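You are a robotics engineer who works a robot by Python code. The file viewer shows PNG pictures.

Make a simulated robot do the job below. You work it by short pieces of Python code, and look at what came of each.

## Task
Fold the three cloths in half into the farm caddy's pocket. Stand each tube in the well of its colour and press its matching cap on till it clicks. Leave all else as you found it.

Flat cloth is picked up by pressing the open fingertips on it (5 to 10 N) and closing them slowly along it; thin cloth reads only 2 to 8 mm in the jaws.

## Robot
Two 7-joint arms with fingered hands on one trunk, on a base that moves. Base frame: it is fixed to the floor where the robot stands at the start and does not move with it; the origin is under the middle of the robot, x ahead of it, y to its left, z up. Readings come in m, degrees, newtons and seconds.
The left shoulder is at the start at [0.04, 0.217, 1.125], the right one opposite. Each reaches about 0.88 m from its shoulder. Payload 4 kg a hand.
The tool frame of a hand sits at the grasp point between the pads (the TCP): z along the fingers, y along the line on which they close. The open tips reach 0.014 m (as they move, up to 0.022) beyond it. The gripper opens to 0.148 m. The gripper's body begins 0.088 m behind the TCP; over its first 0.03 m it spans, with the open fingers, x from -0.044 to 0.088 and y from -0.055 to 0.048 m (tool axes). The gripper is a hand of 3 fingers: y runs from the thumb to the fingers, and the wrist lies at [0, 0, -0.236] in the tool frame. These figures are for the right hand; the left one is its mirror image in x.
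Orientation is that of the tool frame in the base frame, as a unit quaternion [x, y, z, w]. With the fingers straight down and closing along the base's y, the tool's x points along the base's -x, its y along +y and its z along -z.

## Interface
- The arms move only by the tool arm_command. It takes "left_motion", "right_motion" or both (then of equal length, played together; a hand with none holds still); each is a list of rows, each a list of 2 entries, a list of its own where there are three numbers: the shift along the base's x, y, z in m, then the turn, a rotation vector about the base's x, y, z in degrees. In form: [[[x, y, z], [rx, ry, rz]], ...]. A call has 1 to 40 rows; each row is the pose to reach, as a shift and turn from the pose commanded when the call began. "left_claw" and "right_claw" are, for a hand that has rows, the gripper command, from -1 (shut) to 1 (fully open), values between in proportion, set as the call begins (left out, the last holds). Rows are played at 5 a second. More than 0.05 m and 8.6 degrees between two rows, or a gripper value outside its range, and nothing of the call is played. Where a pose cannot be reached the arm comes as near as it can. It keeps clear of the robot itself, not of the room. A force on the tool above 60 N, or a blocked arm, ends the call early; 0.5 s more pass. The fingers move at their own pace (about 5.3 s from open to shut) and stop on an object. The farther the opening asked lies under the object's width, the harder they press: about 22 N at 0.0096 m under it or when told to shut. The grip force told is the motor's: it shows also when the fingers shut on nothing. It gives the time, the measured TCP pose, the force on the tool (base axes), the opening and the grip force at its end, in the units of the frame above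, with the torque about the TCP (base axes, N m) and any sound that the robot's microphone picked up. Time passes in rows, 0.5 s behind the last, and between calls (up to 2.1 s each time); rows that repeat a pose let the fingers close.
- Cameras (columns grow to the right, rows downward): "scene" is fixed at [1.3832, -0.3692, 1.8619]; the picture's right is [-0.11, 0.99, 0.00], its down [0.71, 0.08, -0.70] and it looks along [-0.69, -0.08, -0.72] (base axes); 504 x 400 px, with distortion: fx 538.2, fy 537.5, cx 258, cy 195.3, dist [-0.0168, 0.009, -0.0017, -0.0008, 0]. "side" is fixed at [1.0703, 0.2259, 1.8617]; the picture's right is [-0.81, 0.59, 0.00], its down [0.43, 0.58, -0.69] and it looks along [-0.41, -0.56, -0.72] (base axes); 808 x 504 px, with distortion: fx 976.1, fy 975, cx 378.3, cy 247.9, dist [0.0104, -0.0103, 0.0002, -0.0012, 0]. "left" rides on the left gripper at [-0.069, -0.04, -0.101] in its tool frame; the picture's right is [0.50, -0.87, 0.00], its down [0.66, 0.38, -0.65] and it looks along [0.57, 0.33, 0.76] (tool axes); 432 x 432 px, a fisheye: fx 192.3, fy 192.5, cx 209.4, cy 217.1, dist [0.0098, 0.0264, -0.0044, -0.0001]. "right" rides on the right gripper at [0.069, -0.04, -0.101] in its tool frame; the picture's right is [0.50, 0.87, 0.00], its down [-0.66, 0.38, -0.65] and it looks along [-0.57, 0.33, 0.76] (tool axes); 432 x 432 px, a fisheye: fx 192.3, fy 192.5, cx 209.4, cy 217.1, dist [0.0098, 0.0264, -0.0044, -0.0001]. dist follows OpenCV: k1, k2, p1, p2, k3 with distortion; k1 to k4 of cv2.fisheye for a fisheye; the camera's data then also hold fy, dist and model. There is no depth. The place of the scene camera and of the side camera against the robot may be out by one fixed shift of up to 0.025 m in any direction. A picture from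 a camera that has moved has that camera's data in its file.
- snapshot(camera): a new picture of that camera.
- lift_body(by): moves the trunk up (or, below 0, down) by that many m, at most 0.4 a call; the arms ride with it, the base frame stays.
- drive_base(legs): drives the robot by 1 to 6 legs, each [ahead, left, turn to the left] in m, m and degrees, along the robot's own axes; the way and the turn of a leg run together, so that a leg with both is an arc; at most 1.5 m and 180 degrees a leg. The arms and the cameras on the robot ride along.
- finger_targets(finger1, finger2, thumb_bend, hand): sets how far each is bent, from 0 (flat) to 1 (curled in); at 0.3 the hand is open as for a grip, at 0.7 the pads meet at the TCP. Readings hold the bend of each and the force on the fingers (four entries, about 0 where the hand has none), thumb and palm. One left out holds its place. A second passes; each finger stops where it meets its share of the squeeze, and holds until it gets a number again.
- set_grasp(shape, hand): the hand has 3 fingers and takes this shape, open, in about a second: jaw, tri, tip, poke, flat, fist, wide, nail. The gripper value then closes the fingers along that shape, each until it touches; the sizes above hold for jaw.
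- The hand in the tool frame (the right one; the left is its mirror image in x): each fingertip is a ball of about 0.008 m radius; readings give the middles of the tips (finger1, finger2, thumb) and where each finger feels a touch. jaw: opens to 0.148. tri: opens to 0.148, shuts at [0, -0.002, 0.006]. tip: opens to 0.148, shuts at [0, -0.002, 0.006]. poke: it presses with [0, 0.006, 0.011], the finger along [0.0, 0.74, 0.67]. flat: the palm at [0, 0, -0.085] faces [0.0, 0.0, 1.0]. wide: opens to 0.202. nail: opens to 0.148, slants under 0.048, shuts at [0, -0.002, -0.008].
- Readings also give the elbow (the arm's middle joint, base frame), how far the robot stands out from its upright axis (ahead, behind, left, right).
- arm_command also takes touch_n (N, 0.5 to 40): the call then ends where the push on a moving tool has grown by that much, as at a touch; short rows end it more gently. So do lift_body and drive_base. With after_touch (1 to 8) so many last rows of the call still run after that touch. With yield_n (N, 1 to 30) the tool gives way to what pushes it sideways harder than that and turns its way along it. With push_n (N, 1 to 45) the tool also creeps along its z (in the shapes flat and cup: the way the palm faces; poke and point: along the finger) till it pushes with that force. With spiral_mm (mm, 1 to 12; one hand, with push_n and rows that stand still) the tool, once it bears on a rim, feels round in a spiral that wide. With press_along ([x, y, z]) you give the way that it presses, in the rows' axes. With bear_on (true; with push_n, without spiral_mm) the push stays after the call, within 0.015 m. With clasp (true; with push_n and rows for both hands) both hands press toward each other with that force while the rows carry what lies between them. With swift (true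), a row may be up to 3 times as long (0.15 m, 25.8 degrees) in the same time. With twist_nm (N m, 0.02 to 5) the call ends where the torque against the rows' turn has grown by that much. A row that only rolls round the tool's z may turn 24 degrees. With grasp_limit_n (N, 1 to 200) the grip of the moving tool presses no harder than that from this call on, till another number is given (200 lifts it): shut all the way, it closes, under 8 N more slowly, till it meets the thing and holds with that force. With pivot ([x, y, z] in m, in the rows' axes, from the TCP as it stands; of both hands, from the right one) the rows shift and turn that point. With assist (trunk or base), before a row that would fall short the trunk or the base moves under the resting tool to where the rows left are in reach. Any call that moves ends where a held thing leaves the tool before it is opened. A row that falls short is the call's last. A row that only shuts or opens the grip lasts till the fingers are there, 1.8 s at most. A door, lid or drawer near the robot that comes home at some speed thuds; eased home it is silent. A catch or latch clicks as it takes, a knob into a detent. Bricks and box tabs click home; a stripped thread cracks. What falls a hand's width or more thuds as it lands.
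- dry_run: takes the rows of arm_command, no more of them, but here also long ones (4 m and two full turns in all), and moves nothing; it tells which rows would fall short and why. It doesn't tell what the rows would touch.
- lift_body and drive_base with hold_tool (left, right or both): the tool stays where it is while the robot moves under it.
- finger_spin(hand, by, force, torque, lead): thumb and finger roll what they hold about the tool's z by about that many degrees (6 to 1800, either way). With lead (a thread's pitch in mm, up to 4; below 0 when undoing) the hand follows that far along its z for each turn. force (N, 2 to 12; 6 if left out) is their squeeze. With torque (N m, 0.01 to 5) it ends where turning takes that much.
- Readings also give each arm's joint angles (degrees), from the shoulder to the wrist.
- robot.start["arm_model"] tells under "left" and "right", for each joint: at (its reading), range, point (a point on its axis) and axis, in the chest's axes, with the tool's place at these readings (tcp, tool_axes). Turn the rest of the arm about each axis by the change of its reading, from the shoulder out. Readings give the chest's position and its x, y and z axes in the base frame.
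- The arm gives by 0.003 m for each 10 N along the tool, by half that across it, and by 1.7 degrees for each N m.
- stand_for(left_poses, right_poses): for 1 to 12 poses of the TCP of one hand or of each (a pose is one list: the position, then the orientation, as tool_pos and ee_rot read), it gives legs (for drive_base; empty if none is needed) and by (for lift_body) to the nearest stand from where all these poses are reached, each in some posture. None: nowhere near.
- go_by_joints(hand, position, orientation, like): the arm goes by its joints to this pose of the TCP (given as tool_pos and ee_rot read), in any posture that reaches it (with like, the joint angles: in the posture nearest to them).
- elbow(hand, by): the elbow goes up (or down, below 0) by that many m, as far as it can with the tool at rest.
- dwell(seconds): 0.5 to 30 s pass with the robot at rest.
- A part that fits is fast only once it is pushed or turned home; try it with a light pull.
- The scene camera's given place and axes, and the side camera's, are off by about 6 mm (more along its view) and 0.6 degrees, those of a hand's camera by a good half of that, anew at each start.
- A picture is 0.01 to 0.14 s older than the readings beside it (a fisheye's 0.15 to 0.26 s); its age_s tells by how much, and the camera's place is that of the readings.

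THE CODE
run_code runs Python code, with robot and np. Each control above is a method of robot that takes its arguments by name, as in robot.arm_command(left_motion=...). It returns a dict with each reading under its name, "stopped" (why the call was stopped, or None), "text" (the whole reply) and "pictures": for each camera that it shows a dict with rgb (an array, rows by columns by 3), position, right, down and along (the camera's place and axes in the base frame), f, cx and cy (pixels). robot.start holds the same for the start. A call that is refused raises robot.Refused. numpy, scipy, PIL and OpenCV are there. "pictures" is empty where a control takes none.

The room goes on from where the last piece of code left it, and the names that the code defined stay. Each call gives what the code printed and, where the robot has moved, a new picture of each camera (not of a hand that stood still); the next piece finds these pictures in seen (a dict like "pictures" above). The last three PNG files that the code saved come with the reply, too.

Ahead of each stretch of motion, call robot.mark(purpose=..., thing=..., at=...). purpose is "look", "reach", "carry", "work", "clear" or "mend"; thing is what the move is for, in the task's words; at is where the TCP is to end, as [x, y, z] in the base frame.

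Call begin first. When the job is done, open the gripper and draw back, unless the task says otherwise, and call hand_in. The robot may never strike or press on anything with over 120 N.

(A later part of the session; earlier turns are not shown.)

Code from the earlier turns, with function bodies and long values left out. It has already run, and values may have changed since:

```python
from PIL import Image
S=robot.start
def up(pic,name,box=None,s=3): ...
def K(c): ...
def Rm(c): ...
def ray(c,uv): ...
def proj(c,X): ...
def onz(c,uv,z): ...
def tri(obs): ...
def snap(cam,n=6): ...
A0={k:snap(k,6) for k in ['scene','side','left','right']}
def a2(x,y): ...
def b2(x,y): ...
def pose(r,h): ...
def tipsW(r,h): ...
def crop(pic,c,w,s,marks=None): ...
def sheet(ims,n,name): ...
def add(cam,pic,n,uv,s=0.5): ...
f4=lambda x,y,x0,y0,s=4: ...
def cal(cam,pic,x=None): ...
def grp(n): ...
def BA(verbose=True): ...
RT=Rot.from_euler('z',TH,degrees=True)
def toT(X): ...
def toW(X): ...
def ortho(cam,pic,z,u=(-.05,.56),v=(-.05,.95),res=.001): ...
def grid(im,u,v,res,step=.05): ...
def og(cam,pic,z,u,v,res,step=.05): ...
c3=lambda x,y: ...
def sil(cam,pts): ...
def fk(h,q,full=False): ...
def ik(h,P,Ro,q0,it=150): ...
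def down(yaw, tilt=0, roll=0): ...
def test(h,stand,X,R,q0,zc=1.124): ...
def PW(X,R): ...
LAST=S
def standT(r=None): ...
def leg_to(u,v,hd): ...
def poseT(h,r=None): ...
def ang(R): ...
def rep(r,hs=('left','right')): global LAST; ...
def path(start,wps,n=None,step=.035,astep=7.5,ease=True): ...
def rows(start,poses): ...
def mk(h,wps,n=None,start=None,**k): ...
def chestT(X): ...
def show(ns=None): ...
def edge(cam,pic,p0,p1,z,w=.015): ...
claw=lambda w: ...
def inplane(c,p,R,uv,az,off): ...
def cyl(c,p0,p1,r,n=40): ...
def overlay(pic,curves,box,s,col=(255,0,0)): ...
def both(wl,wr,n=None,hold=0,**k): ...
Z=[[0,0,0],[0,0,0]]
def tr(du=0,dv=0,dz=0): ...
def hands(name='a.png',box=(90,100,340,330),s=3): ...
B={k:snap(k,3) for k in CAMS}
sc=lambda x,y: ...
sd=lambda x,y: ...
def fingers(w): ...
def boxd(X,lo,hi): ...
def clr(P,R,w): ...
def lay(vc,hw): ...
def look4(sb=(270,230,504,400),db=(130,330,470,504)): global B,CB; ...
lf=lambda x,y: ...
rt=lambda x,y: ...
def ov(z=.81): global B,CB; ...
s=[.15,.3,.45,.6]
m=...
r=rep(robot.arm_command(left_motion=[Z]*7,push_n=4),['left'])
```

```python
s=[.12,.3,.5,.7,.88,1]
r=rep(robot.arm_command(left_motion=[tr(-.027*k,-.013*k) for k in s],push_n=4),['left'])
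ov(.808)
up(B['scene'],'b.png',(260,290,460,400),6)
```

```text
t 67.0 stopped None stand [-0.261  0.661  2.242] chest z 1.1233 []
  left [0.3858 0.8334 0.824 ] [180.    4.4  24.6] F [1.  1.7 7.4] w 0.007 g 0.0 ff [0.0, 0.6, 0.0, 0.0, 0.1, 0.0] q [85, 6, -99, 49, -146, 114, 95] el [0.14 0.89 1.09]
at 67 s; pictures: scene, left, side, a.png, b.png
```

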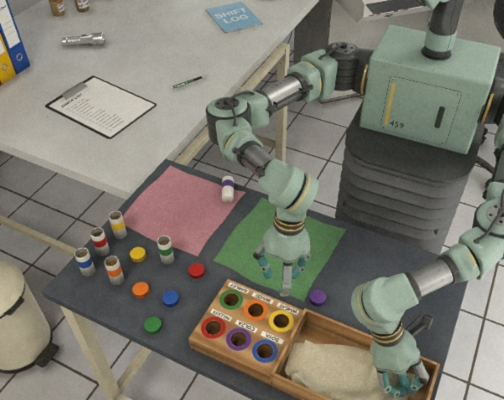

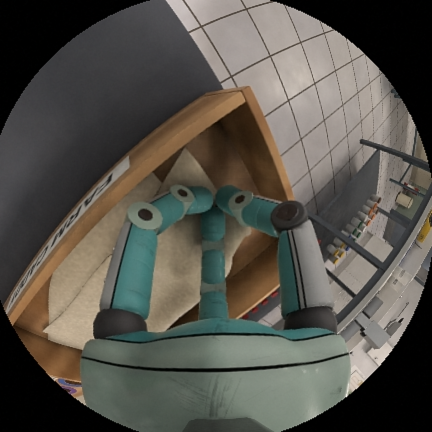

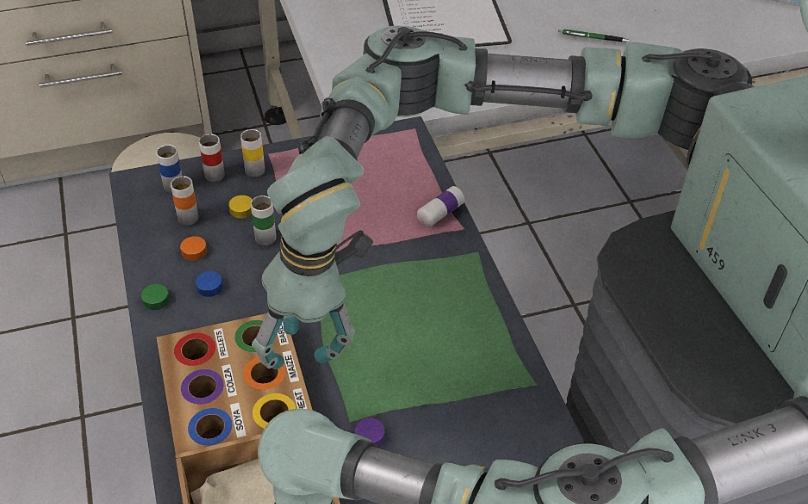

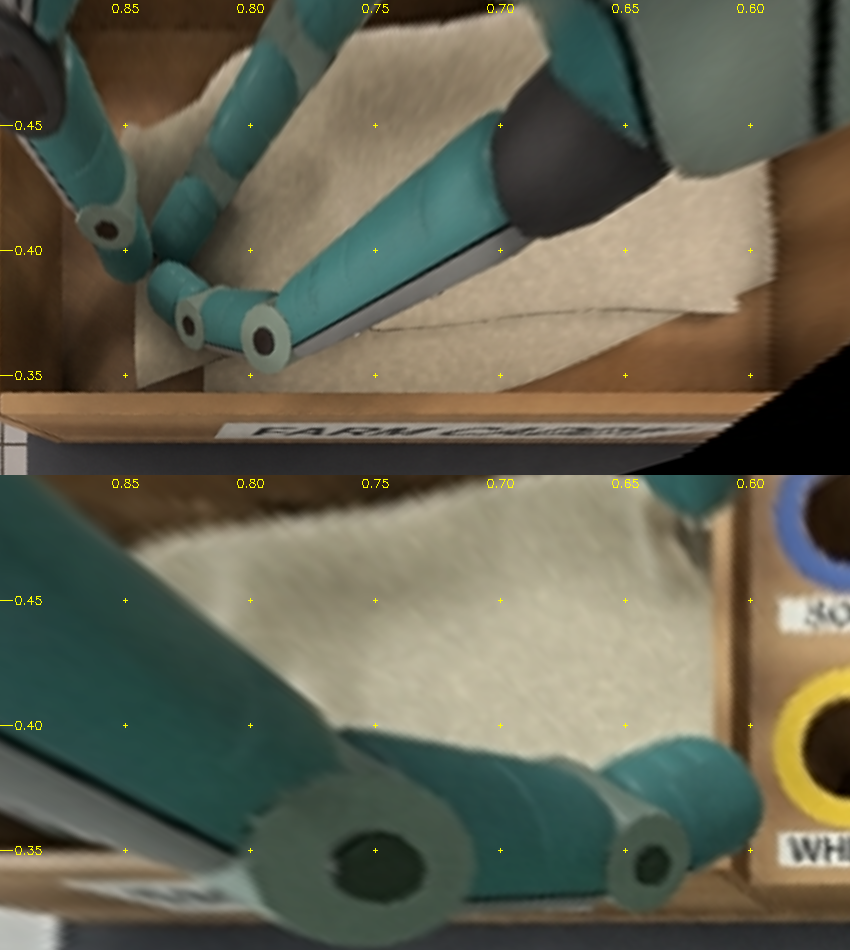

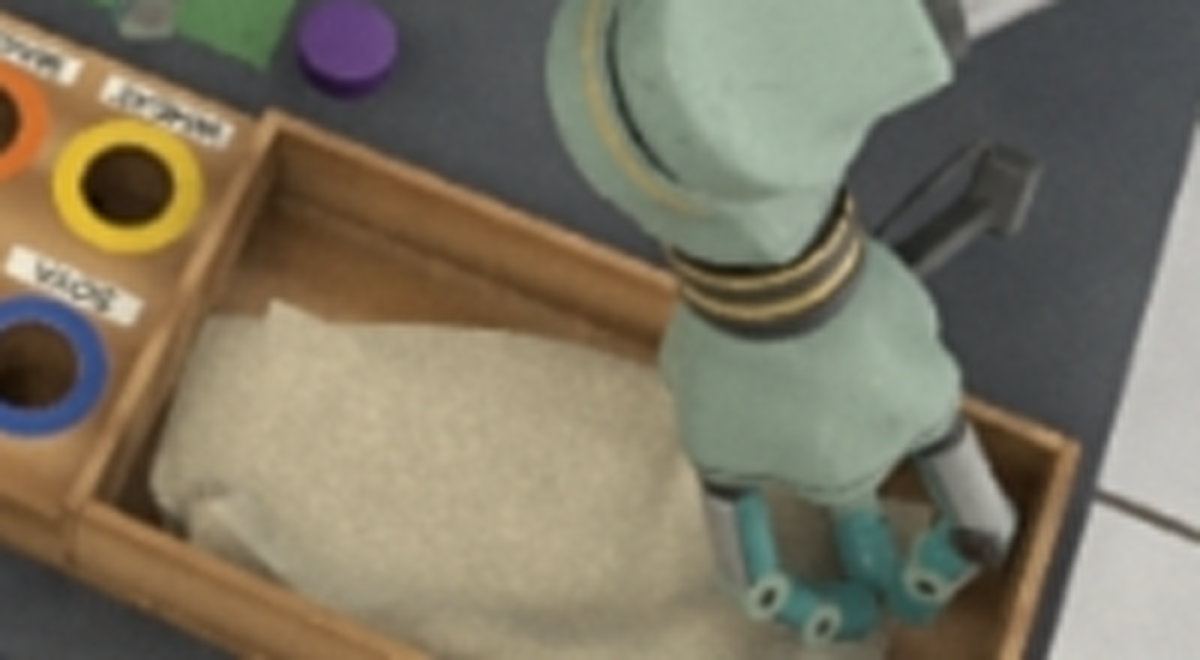

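```python
def mount(h,pic,r):
    p,R=pose(r,h); return R.inv().apply(pic['position']-p),R.inv().as_matrix()@Rm(pic)
MT={h:mount(h,A0[h],S) for h in('left','right')}
def vcam(h,P,R):
    Rw=RT*R; c={k:v for k,v in A0[h].items() if k!='rgb'}; c['position']=toW(P)+Rw.apply(MT[h][0]); c['right'],c['down'],c['along']=(Rw.as_matrix()@MT[h][1]).T; return cal(h,c)
cs=cal('scene',A0['scene'])
print('closed: NL',toT(onz(vcam('left',[.1465,.8354,.8122],down(180)),(179,50),.803)),'FL',toT(onz(cs,f4(1000,983,310,220,8),.803)),'NR',toT(onz(vcam('right',[.1494,.6392,.8127],down(0)),(282,53),.803)),'FR',toT(onz(cs,f4(135,685,310,220,8),.803)))
print('lift4 : NL',toT(onz(vcam('left',[.1458,.8357,.8521],down(180)),(201,73),.803)),'FL',toT(onz(cs,f4(871,989,310,200,7),.803)),'NR',toT(onz(vcam('right',[.1496,.6389,.8478],down(0)),(260,73),.803)),'FR',toT(onz(cs,f4(127,711,310,200,7),.803)))
show(['begNL','begFL','begNR','begFR','greenNL','greenFL','greenNR','greenFR'])
```

```text
closed: NL [0.0532 0.8701 0.803 ] FL [0.249  0.8639 0.803 ] NR [0.0499 0.6206 0.803 ] FR [0.2648 0.6177 0.803 ]
lift4 : NL [0.0677 0.8726 0.803 ] FL [0.2458 0.8619 0.803 ] NR [0.0607 0.6238 0.803 ] FR [0.2533 0.6163 0.803 ]
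begNL [0.017  0.8658 0.8001]
begFL [0.2675 0.8679 0.8004]
begNR [0.0218 0.6173 0.8007]
begFR [0.2735 0.6186 0.8003]
greenNL [0.0247 0.5775 0.8003]
greenFL [0.275  0.5661 0.8001]
greenNR [0.016  0.3303 0.8002]
greenFR [0.266  0.3187 0.801 ]
at 67 s; pictures: none, as the robot has not moved
```

```python
gL,gR=np.array([.0645,.5605]),np.array([.057,.3415])
m=both([([.388,.828,.865],down(180,5,20)),([.33,.77,.92],down(180,3,5)),([.15,.60,.90],down(180)),([*gL,.85],down(180)),([*gL,.822],down(180))],
       [([.2,.40,.93],down(0,3)),([.075,.345,.89],down(0)),([*gR,.85],down(0)),([*gR,.822],down(0))],step=.03)
print(len(m['left_motion']),robot.dry_run(**m)['text'])
for h,yaw,s,g in [('left',180,1,gL),('right',0,-1,gR)]:
    q=LAST[h+'_joint angles']
    for X,t in [([*g,.815],0),([.1,g[1],.95],10),([.15,g[1],1.07],25),([.3,.733+s*.097,1.09],25),([.35,.733+s*.097,1.04],20),([.475,.733+s*.097,.93],25),([.385,.733+s*.097,.85],5)]:
        q,e=test(h,standT(),X,down(yaw,t),q);print(h,X,q.round(0),round(e,4))
```

```text
20 every row is in reach
left fingertips at the last pose, as now bent (base frame): [[0.482, -0.299, 0.813], [0.498, -0.307, 0.813], [0.494, -0.288, 0.812]]
right fingertips at the last pose, as now bent (base frame): [[0.389, -0.477, 0.816], [0.439, -0.496, 0.816], [0.397, -0.53, 0.816]]
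left [np.float64(0.0645), np.float64(0.5605), 0.815] [  70.   -5.  -85.  106. -153.  127.  151.] 0.0001
left [0.1, np.float64(0.5605), 0.95] [  88.   -7.  -77.  108. -148.  136.  149.] 0.0003
left [0.15, np.float64(0.5605), 1.07] [ 105.   -6.  -74.  103. -148.  137.  143.] 0.0002
left [0.3, 0.83, 1.09] [ 102.   32.  -75.   99. -142.  123.  110.] 0.0002
left [0.35, 0.83, 1.04] [  97.   27.  -77.   85. -141.  118.  104.] 0.0001
left [0.475, 0.83, 0.93] [  85.   14.  -74.   51. -145.   94.   96.] 0.0001
left [0.385, 0.83, 0.85] [  81.   17.  -79.   56. -139.  108.   92.] 0.0002
right [np.float64(0.057), np.float64(0.3415), 0.815] [  70.   76.  -85.  138. -135.  101.  123.] 0.0002
right [0.1, np.float64(0.3415), 0.95] [  89.   76.  -75.  138. -128.  117.  115.] 0.0
right [0.15, np.float64(0.3415), 1.07] [ 103.   72.  -69.  132. -130.  126.  108.] 0.0001
right [0.3, 0.636, 1.09] [ 104.   18.  -78.   94. -143.  125.  122.] 0.0001
right [0.35, 0.636, 1.04] [  99.   15.  -79.   80. -142.  119.  115.] 0.0001
right [0.475, 0.636, 0.93] [  87.    4.  -77.   46. -147.   95.  105.] 0.0001
right [0.385, 0.636, 0.85] [  82.    6.  -80.   51. -140.  108.  102.] 0.0002
at 67 s; pictures: scene, side
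```

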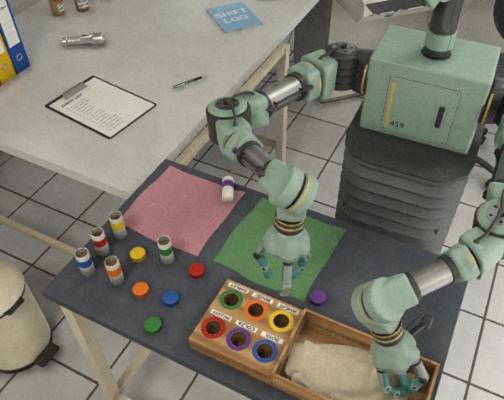

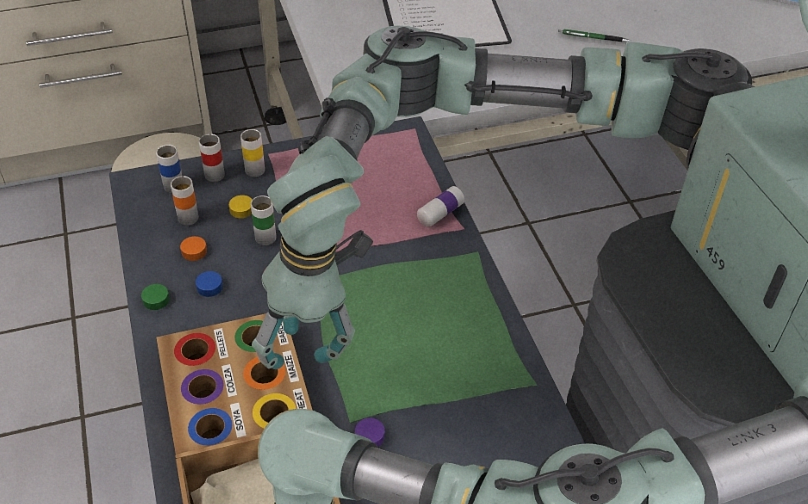

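```python
T1={k:B[k] for k in('scene','side')}
robot.mark(purpose='clear',thing='beige cloth',at=list(toW([.36,.77,.93])))
m=both([([.39,.828,.865],down(180,5,20)),([.36,.77,.935],down(180,8,3))],[([.2,.40,.93],down(0,3))],step=.03)
r=rep(robot.arm_command(**m))
ov(.808)
up(B['scene'],'b.png',(260,290,460,400),6)
up(B['left'],'c.png',None,3)
```

```text
t 69.9 stopped None stand [-0.261  0.661  2.242] chest z 1.1232 []
  left [0.3597 0.7689 0.9308] [179.9   7.7   3.2] F [ 0.3 -0.1 -0.5] w 0.0066 g 0.0 ff [0.0, 0.0, 0.0, 0.0, 0.1, 0.1] q [93, 16, -88, 70, -133, 112, 105] el [0.13 0.96 1.15]
  right [0.1999 0.3999 0.9298] [-0.2  3.1  0.1] F [0.5 1.3 0. ] w 0.046 g 0.0 ff [0.0, 0.0, 0.0, 0.1, 0.0, 0.1] q [91, 55, -83, 117, -128, 118, 114] el [0.03 0.17 1.13]
at 70 s; pictures: scene, right, left, side, a.png, b.png, c.png
```

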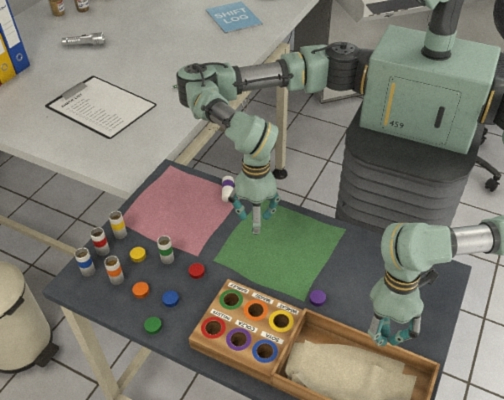

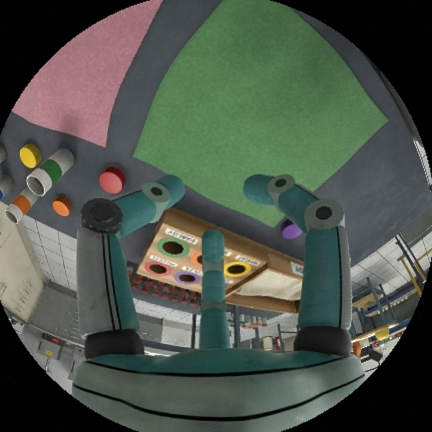

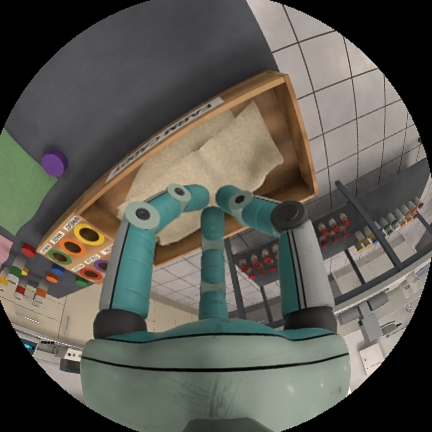

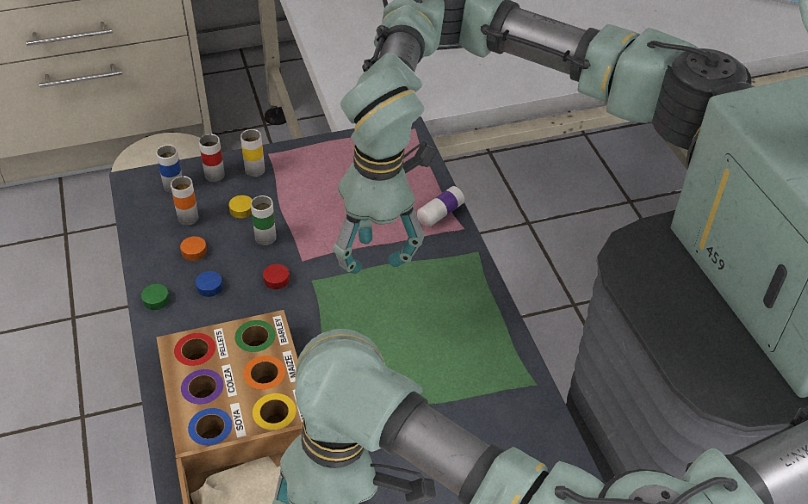

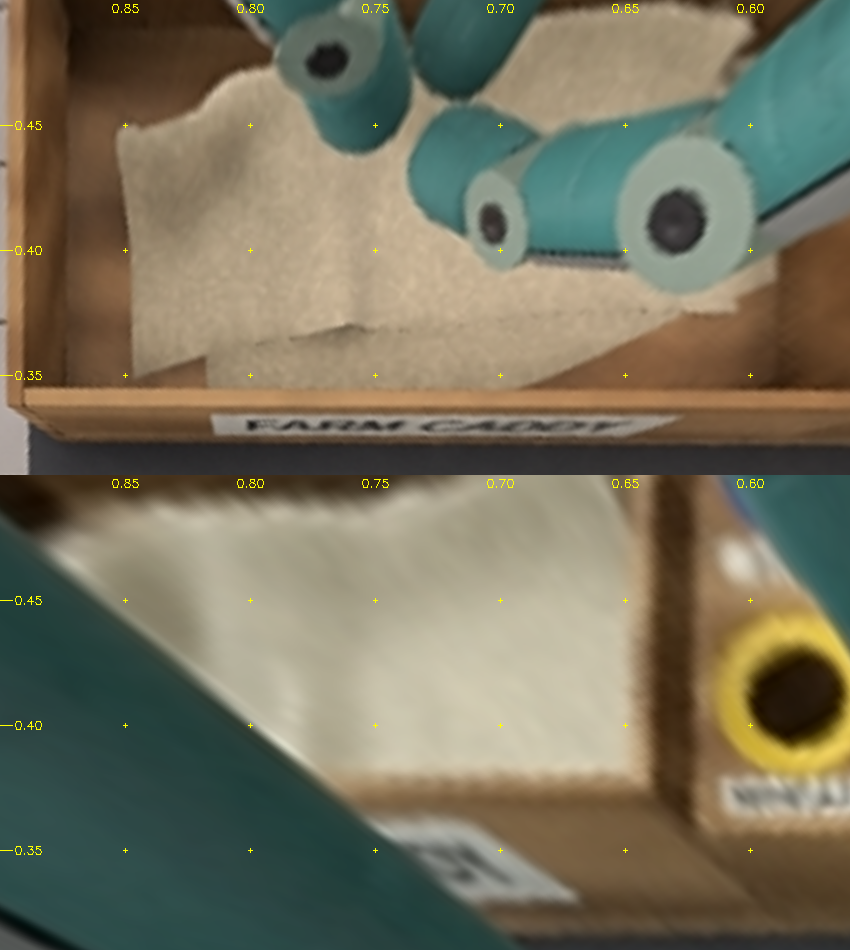

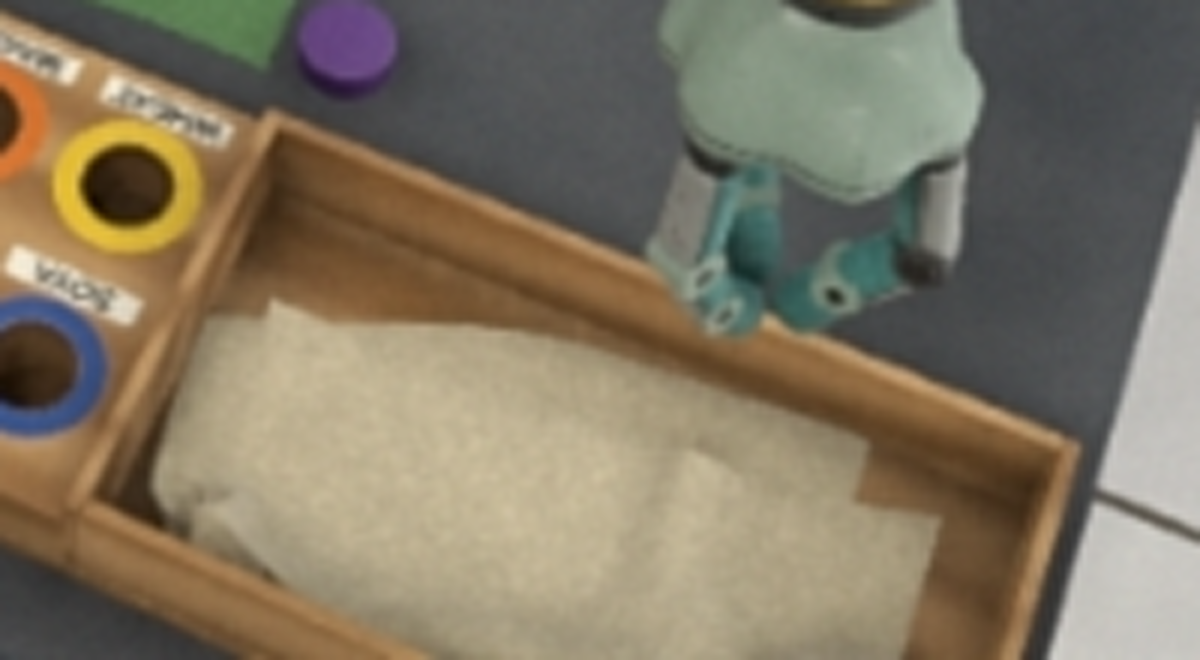

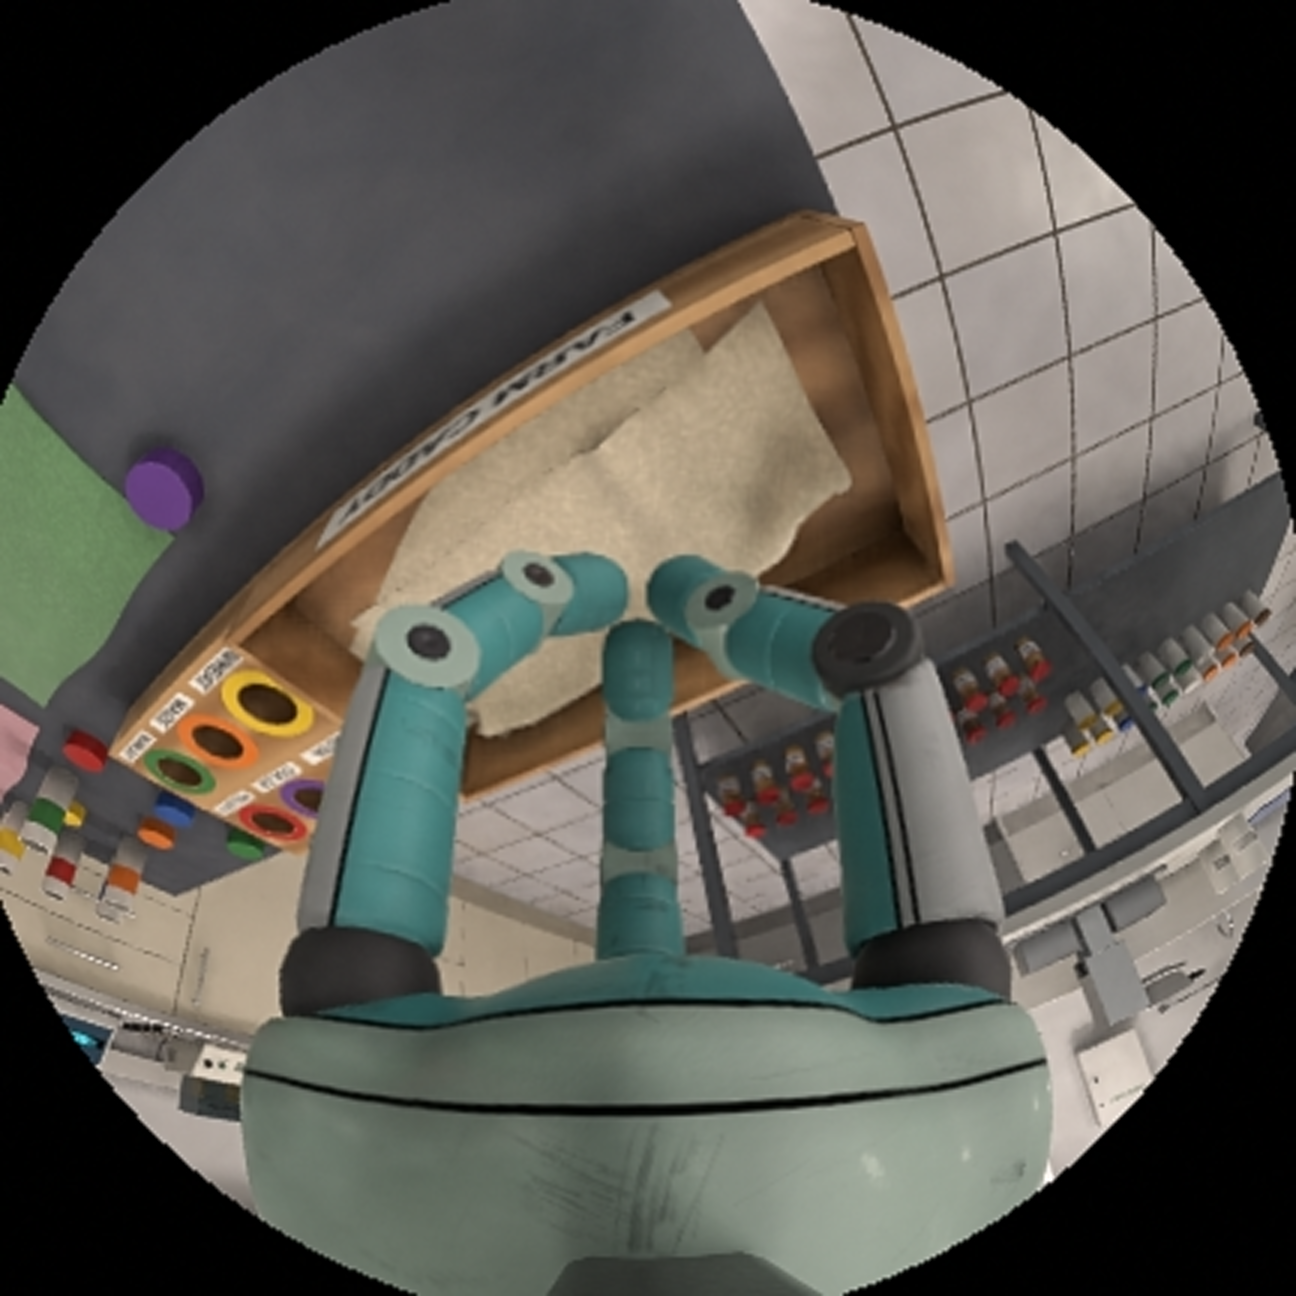

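```python
m=both([([.15,.60,.905],down(180)),([*gL,.85],down(180)),([*gL,.819],down(180))],
       [([.08,.347,.885],down(0)),([*gR,.85],down(0)),([*gR,.819],down(0))],step=.03)
print(len(m['left_motion']),robot.dry_run(**m)['text'][:50])
robot.mark(purpose='reach',thing='green cloth',at=list(toW([*gR,.815])))
r=rep(robot.arm_command(**m,left_claw=claw(.05),right_claw=claw(.05)))
r=rep(robot.arm_command(left_motion=[Z]*5,right_motion=[Z]*5,push_n=7))
print(r['left_fingertips'],r['right_fingertips'])
hands(box=(60,40,370,300),s=3)
```

```text
16 every row is in reach
left fingertips at the last 
t 74.1 stopped None stand [-0.261  0.661  2.242] chest z 1.126 []
  left [0.0647 0.5609 0.8191] [180.    0.   -0.2] F [-0.5 -0.6  0.1] w 0.0499 g 0.0 ff [0.1, 0.0, 0.0, 0.0, 0.0, 0.0] q [74, -4, -88, 109, -146, 121, 157] el [0.12 0.83 1.02]
  right [0.0569 0.3414 0.819 ] [ 0.1 -0.2  0.2] F [-0.1  0.4  0.4] w 0.0503 g 0.1 ff [0.1, 0.1, 0.0, 0.0, 0.1, 0.0] q [71, 76, -86, 140, -135, 102, 125] el [-0.08  0.1   1.09]
t 75.8 stopped None stand [-0.261  0.661  2.242] chest z 1.126 []
  left [0.0645 0.5608 0.8146] [180.   -0.1  -0.5] F [-1.2  0.2  7.7] w 0.0511 g 0.1 ff [0.0, 0.1, 0.0, 0.1, 0.1, 0.0] q [73, -4, -88, 108, -147, 120, 157] el [0.12 0.84 1.02]
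  right [0.0579 0.3419 0.8153] [0.1 0.1 0.4] F [-0.   0.6  7. ] w 0.0511 g 0.0 ff [0.0, 0.1, 0.1, 0.0, 0.0, 0.0] q [70, 76, -86, 139, -136, 101, 125] el [-0.08  0.1   1.09]
[[-0.0285, 0.016, 0.0056], [0.0278, 0.0162, 0.0049], [-0.0003, -0.0332, 0.0058]] [[0.0289, 0.0162, 0.0062], [-0.028, 0.0151, 0.0054], [0.0, -0.0332, 0.0058]]
at 76 s; pictures: scene, right, left, side, a.png
```

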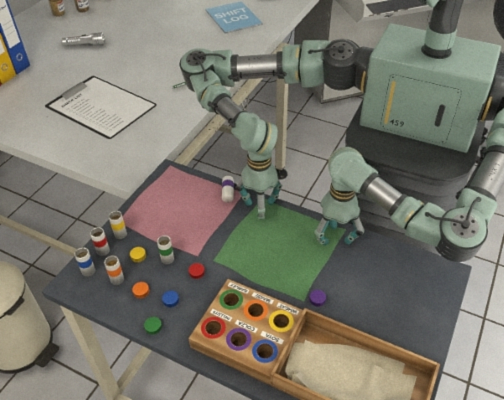

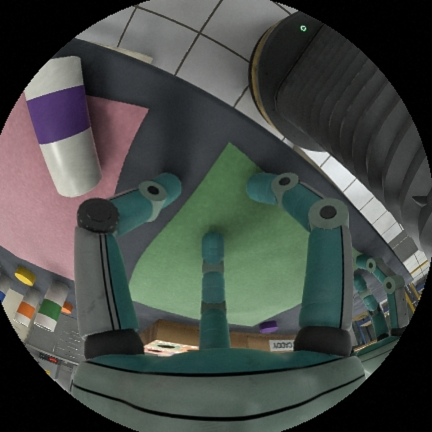

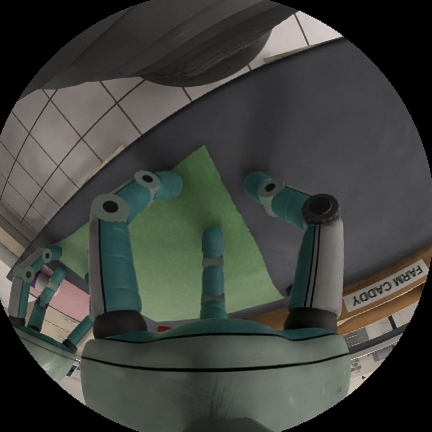

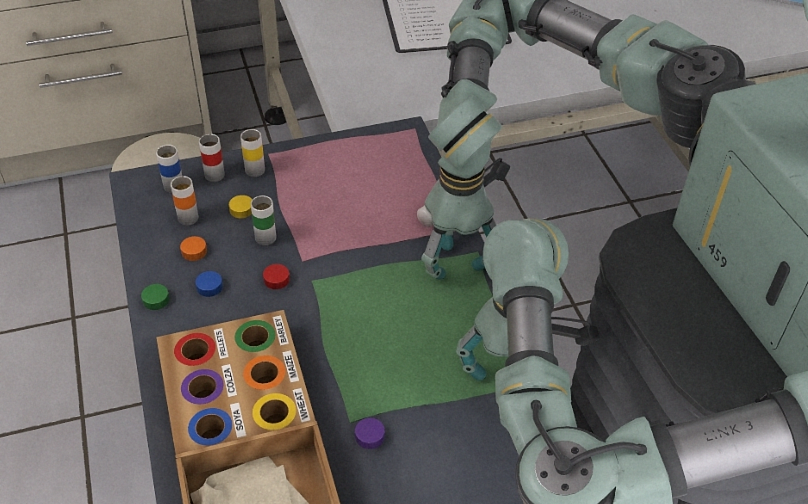

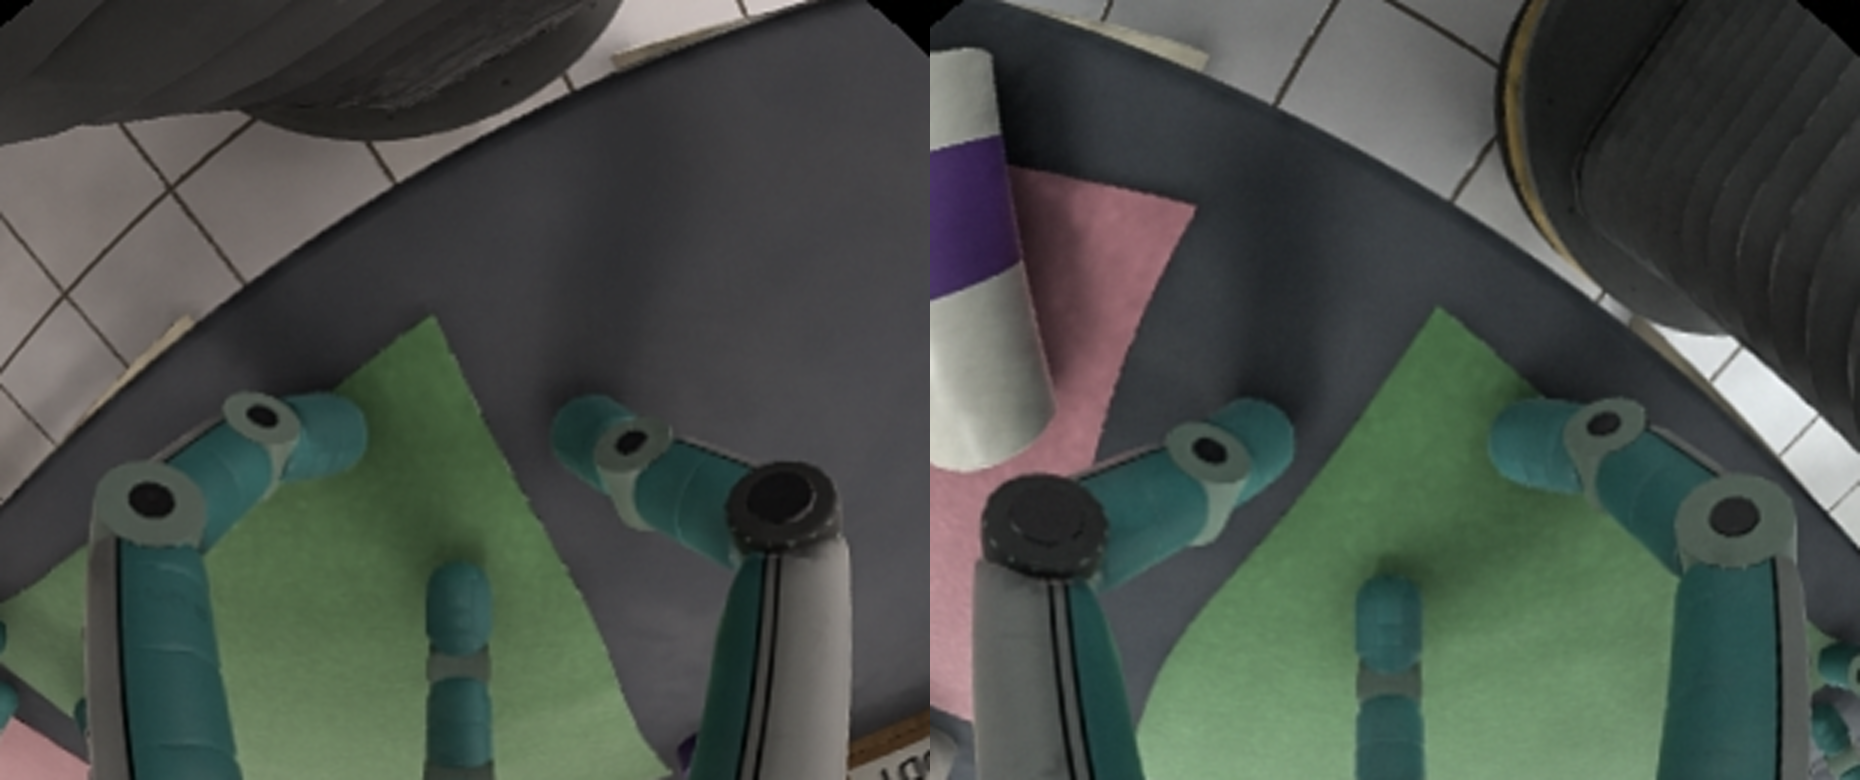

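```python
T2=snap('right',4)
robot.mark(purpose='work',thing='green cloth',at=list(toW([.057,.354,.86])))
s=list(np.arange(1,10)/9)+[1,1]
r=rep(robot.arm_command(left_motion=[tr(0,-.012*k,0) for k in s],right_motion=[tr(0,.012*k,0) for k in s],left_claw=-1,right_claw=-1,push_n=7,grasp_limit_n=12))
print(r['left_fingertips'],r['right_fingertips'])
hands('b.png',box=(90,90,340,300))
zs=[.004,.01,.018,.028,.038,.046]
r=rep(robot.arm_command(left_motion=[tr(du=z*.2,dz=z) for z in zs],right_motion=[tr(du=z*.2,dz=z) for z in zs]))
print(r['left_fingertips'],r['right_fingertips'])
hands(box=(90,90,340,300))
up(snap('scene',3),'c.png',(200,160,380,310),7)
```

```text
t 78.7 stopped None stand [-0.261  0.661  2.242] chest z 1.126 []
  left [0.0649 0.5488 0.8134] [180.    0.1  -0.3] F [ 0.  -0.4  4.3] w 0.0113 g 12.1 ff [0.0, 0.0, 0.0, 0.1, 0.0, 0.0] q [73, -6, -88, 106, -147, 120, 157] el [0.12 0.82 1.02]
  right [0.058  0.3538 0.8137] [0.1 0.  0. ] F [0.7 0.7 2. ] w 0.0129 g 12.1 ff [0.1, 0.0, 0.0, 0.0, 0.0, 0.1] q [70, 73, -86, 140, -137, 103, 128] el [-0.07  0.11  1.08]
[[-0.0124, 0.0086, 0.0033], [0.0135, 0.0077, 0.0013], [0.0002, 0.0, 0.0028]] [[0.0142, 0.0087, 0.0034], [-0.015, 0.0084, 0.0024], [0.0005, 0.001, 0.0028]]
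t 80.6 stopped None stand [-0.261  0.661  2.242] chest z 1.126 []
  left [0.0736 0.5491 0.8575] [180.    0.   -0.2] F [ 0.3 -0.5  0. ] w 0.0094 g 12.4 ff [0.0, 0.0, 0.1, 0.1, 0.0, 0.0] q [78, -6, -85, 106, -143, 123, 156] el [0.13 0.82 1.05]
  right [0.0668 0.3536 0.8587] [0.1 0.  0. ] F [ 0.3  0.5 -0.6] w 0.009 g 11.8 ff [0.0, 0.0, 0.0, 0.1, 0.1, 0.0] q [77, 73, -82, 140, -132, 110, 124] el [-0.06  0.11  1.1 ]
[[-0.0126, 0.009, 0.0031], [0.0117, 0.0083, 0.002], [0.0002, 0.0002, 0.004]] [[0.0134, 0.0079, 0.0039], [-0.0141, 0.0076, 0.0023], [-0.0002, 0.0007, 0.0042]]
at 81 s; pictures: scene, right, left, side, b.png, a.png, c.png
```

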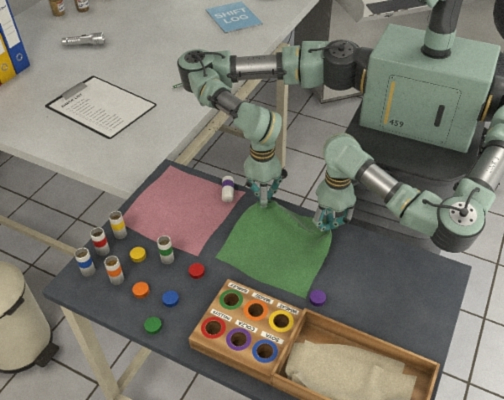

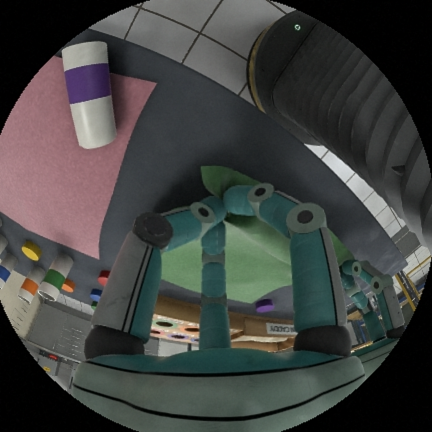

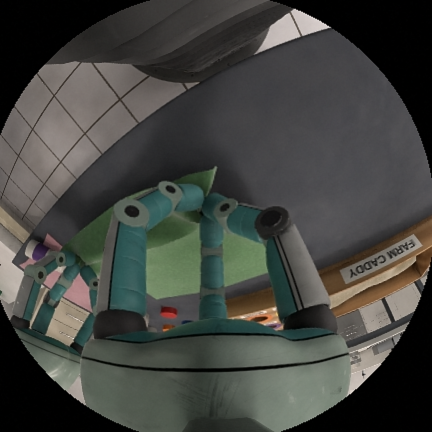

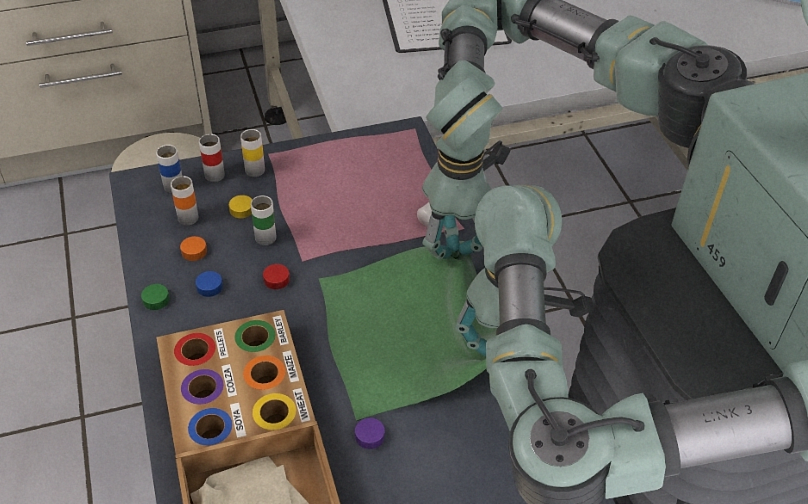

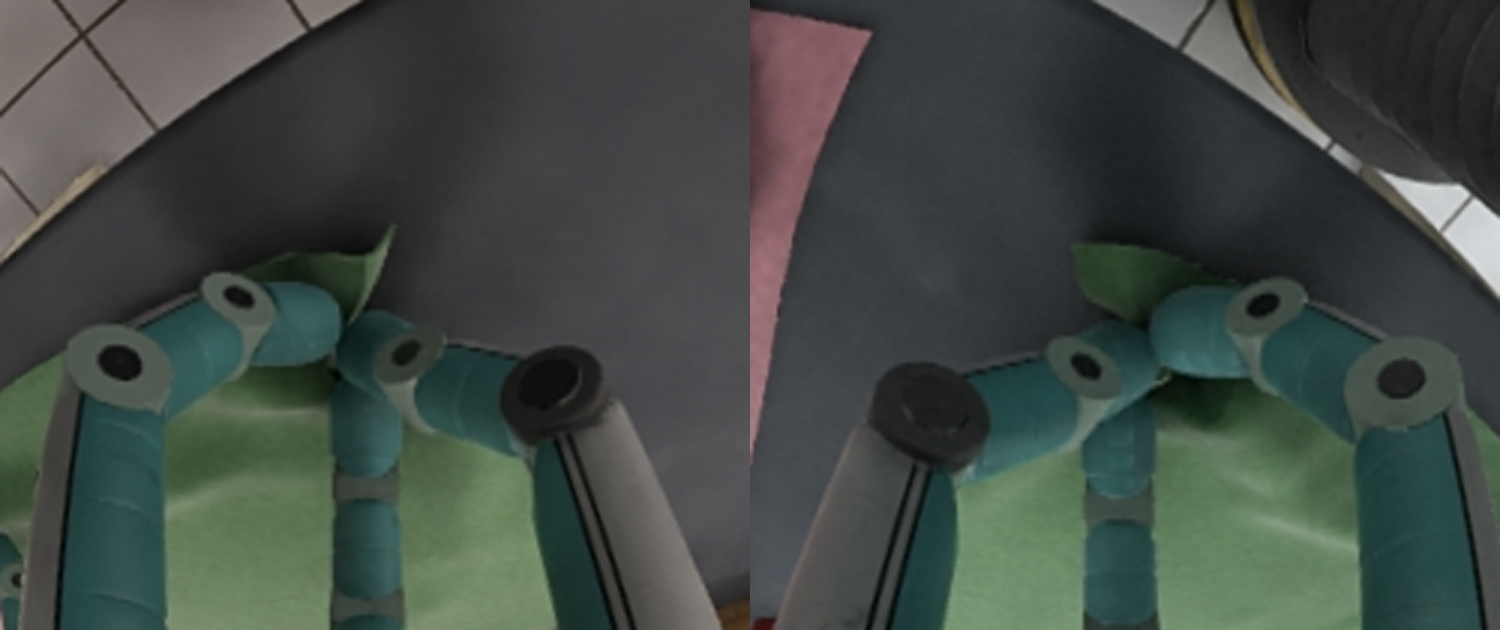

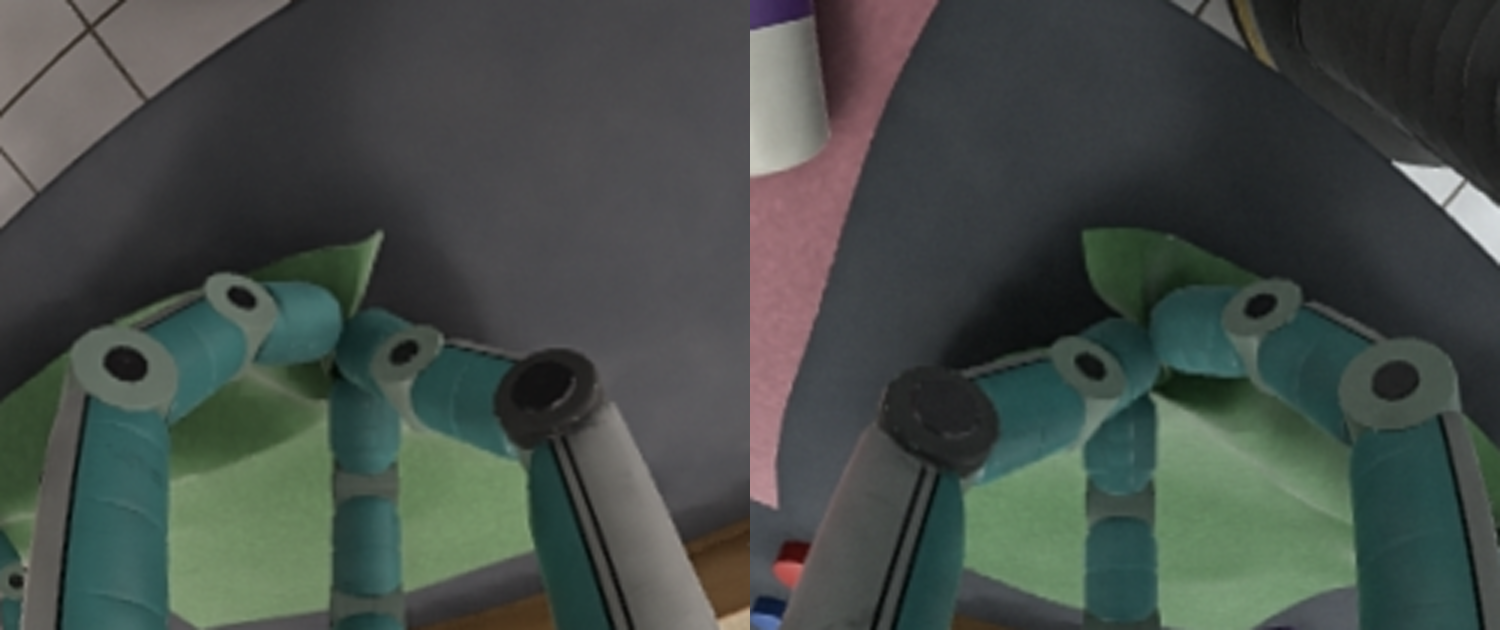

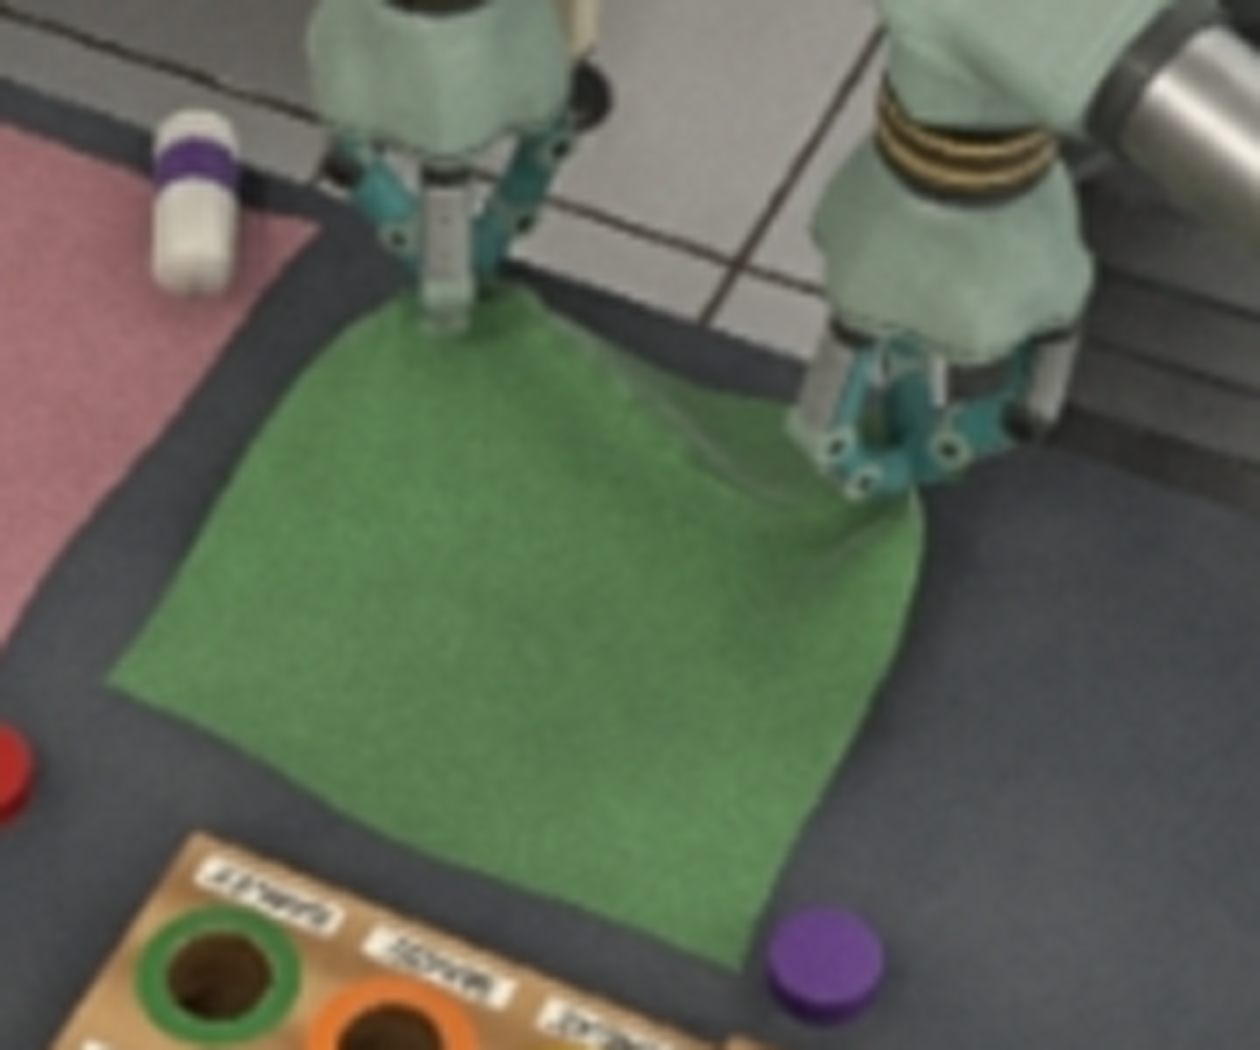

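```python
hw=.099
W=lambda s,yaw,g:[([g[0]+.035,g[1],.97],down(yaw,6)),([.17,.48+s*hw,1.07],down(yaw,15)),([.27,.64+s*hw,1.095],down(yaw,18)),([.345,.735+s*hw,1.09],down(yaw,18))]
m=both(W(1,180,[.072,.550]),W(-1,0,[.068,.353]),step=.024)
print(len(m['left_motion']),robot.dry_run(**m)['text'][:150])
robot.mark(purpose='carry',thing='green cloth',at=list(toW([.345,.636,1.09])))
r=rep(robot.arm_command(**m))
look4(sb=(260,150,504,400),db=(130,250,520,504))
```

```text
26 every row is in reach
left fingertips at the last pose, as now bent (base frame): [[0.835, -0.142, 1.082], [0.857, -0.149, 1.092], [0.85, -0.138, 1.08
t 90.1 stopped None stand [-0.261  0.661  2.242] chest z 1.1236 []
  left [0.3453 0.8356 1.0898] [179.9  17.9   0.1] F [ 0.6 -0.1 -0.3] w 0.0062 g 12.1 ff [0.1, 0.0, 0.0, 0.0, 0.0, 0.0] q [108, 28, -83, 81, -131, 118, 101] el [0.09 1.03 1.23]
  right [0.3456 0.6375 1.0903] [ 0.1 18.  -0.1] F [0.1 0.8 0.7] w 0.009 g 11.8 ff [0.0, 0.0, 0.1, 0.0, 0.0, 0.1] q [107, 13, -81, 75, -137, 123, 111] el [0.14 0.4  1.23]
at 91 s; pictures: scene, right, left, side, a.png, b.png, c.png
```

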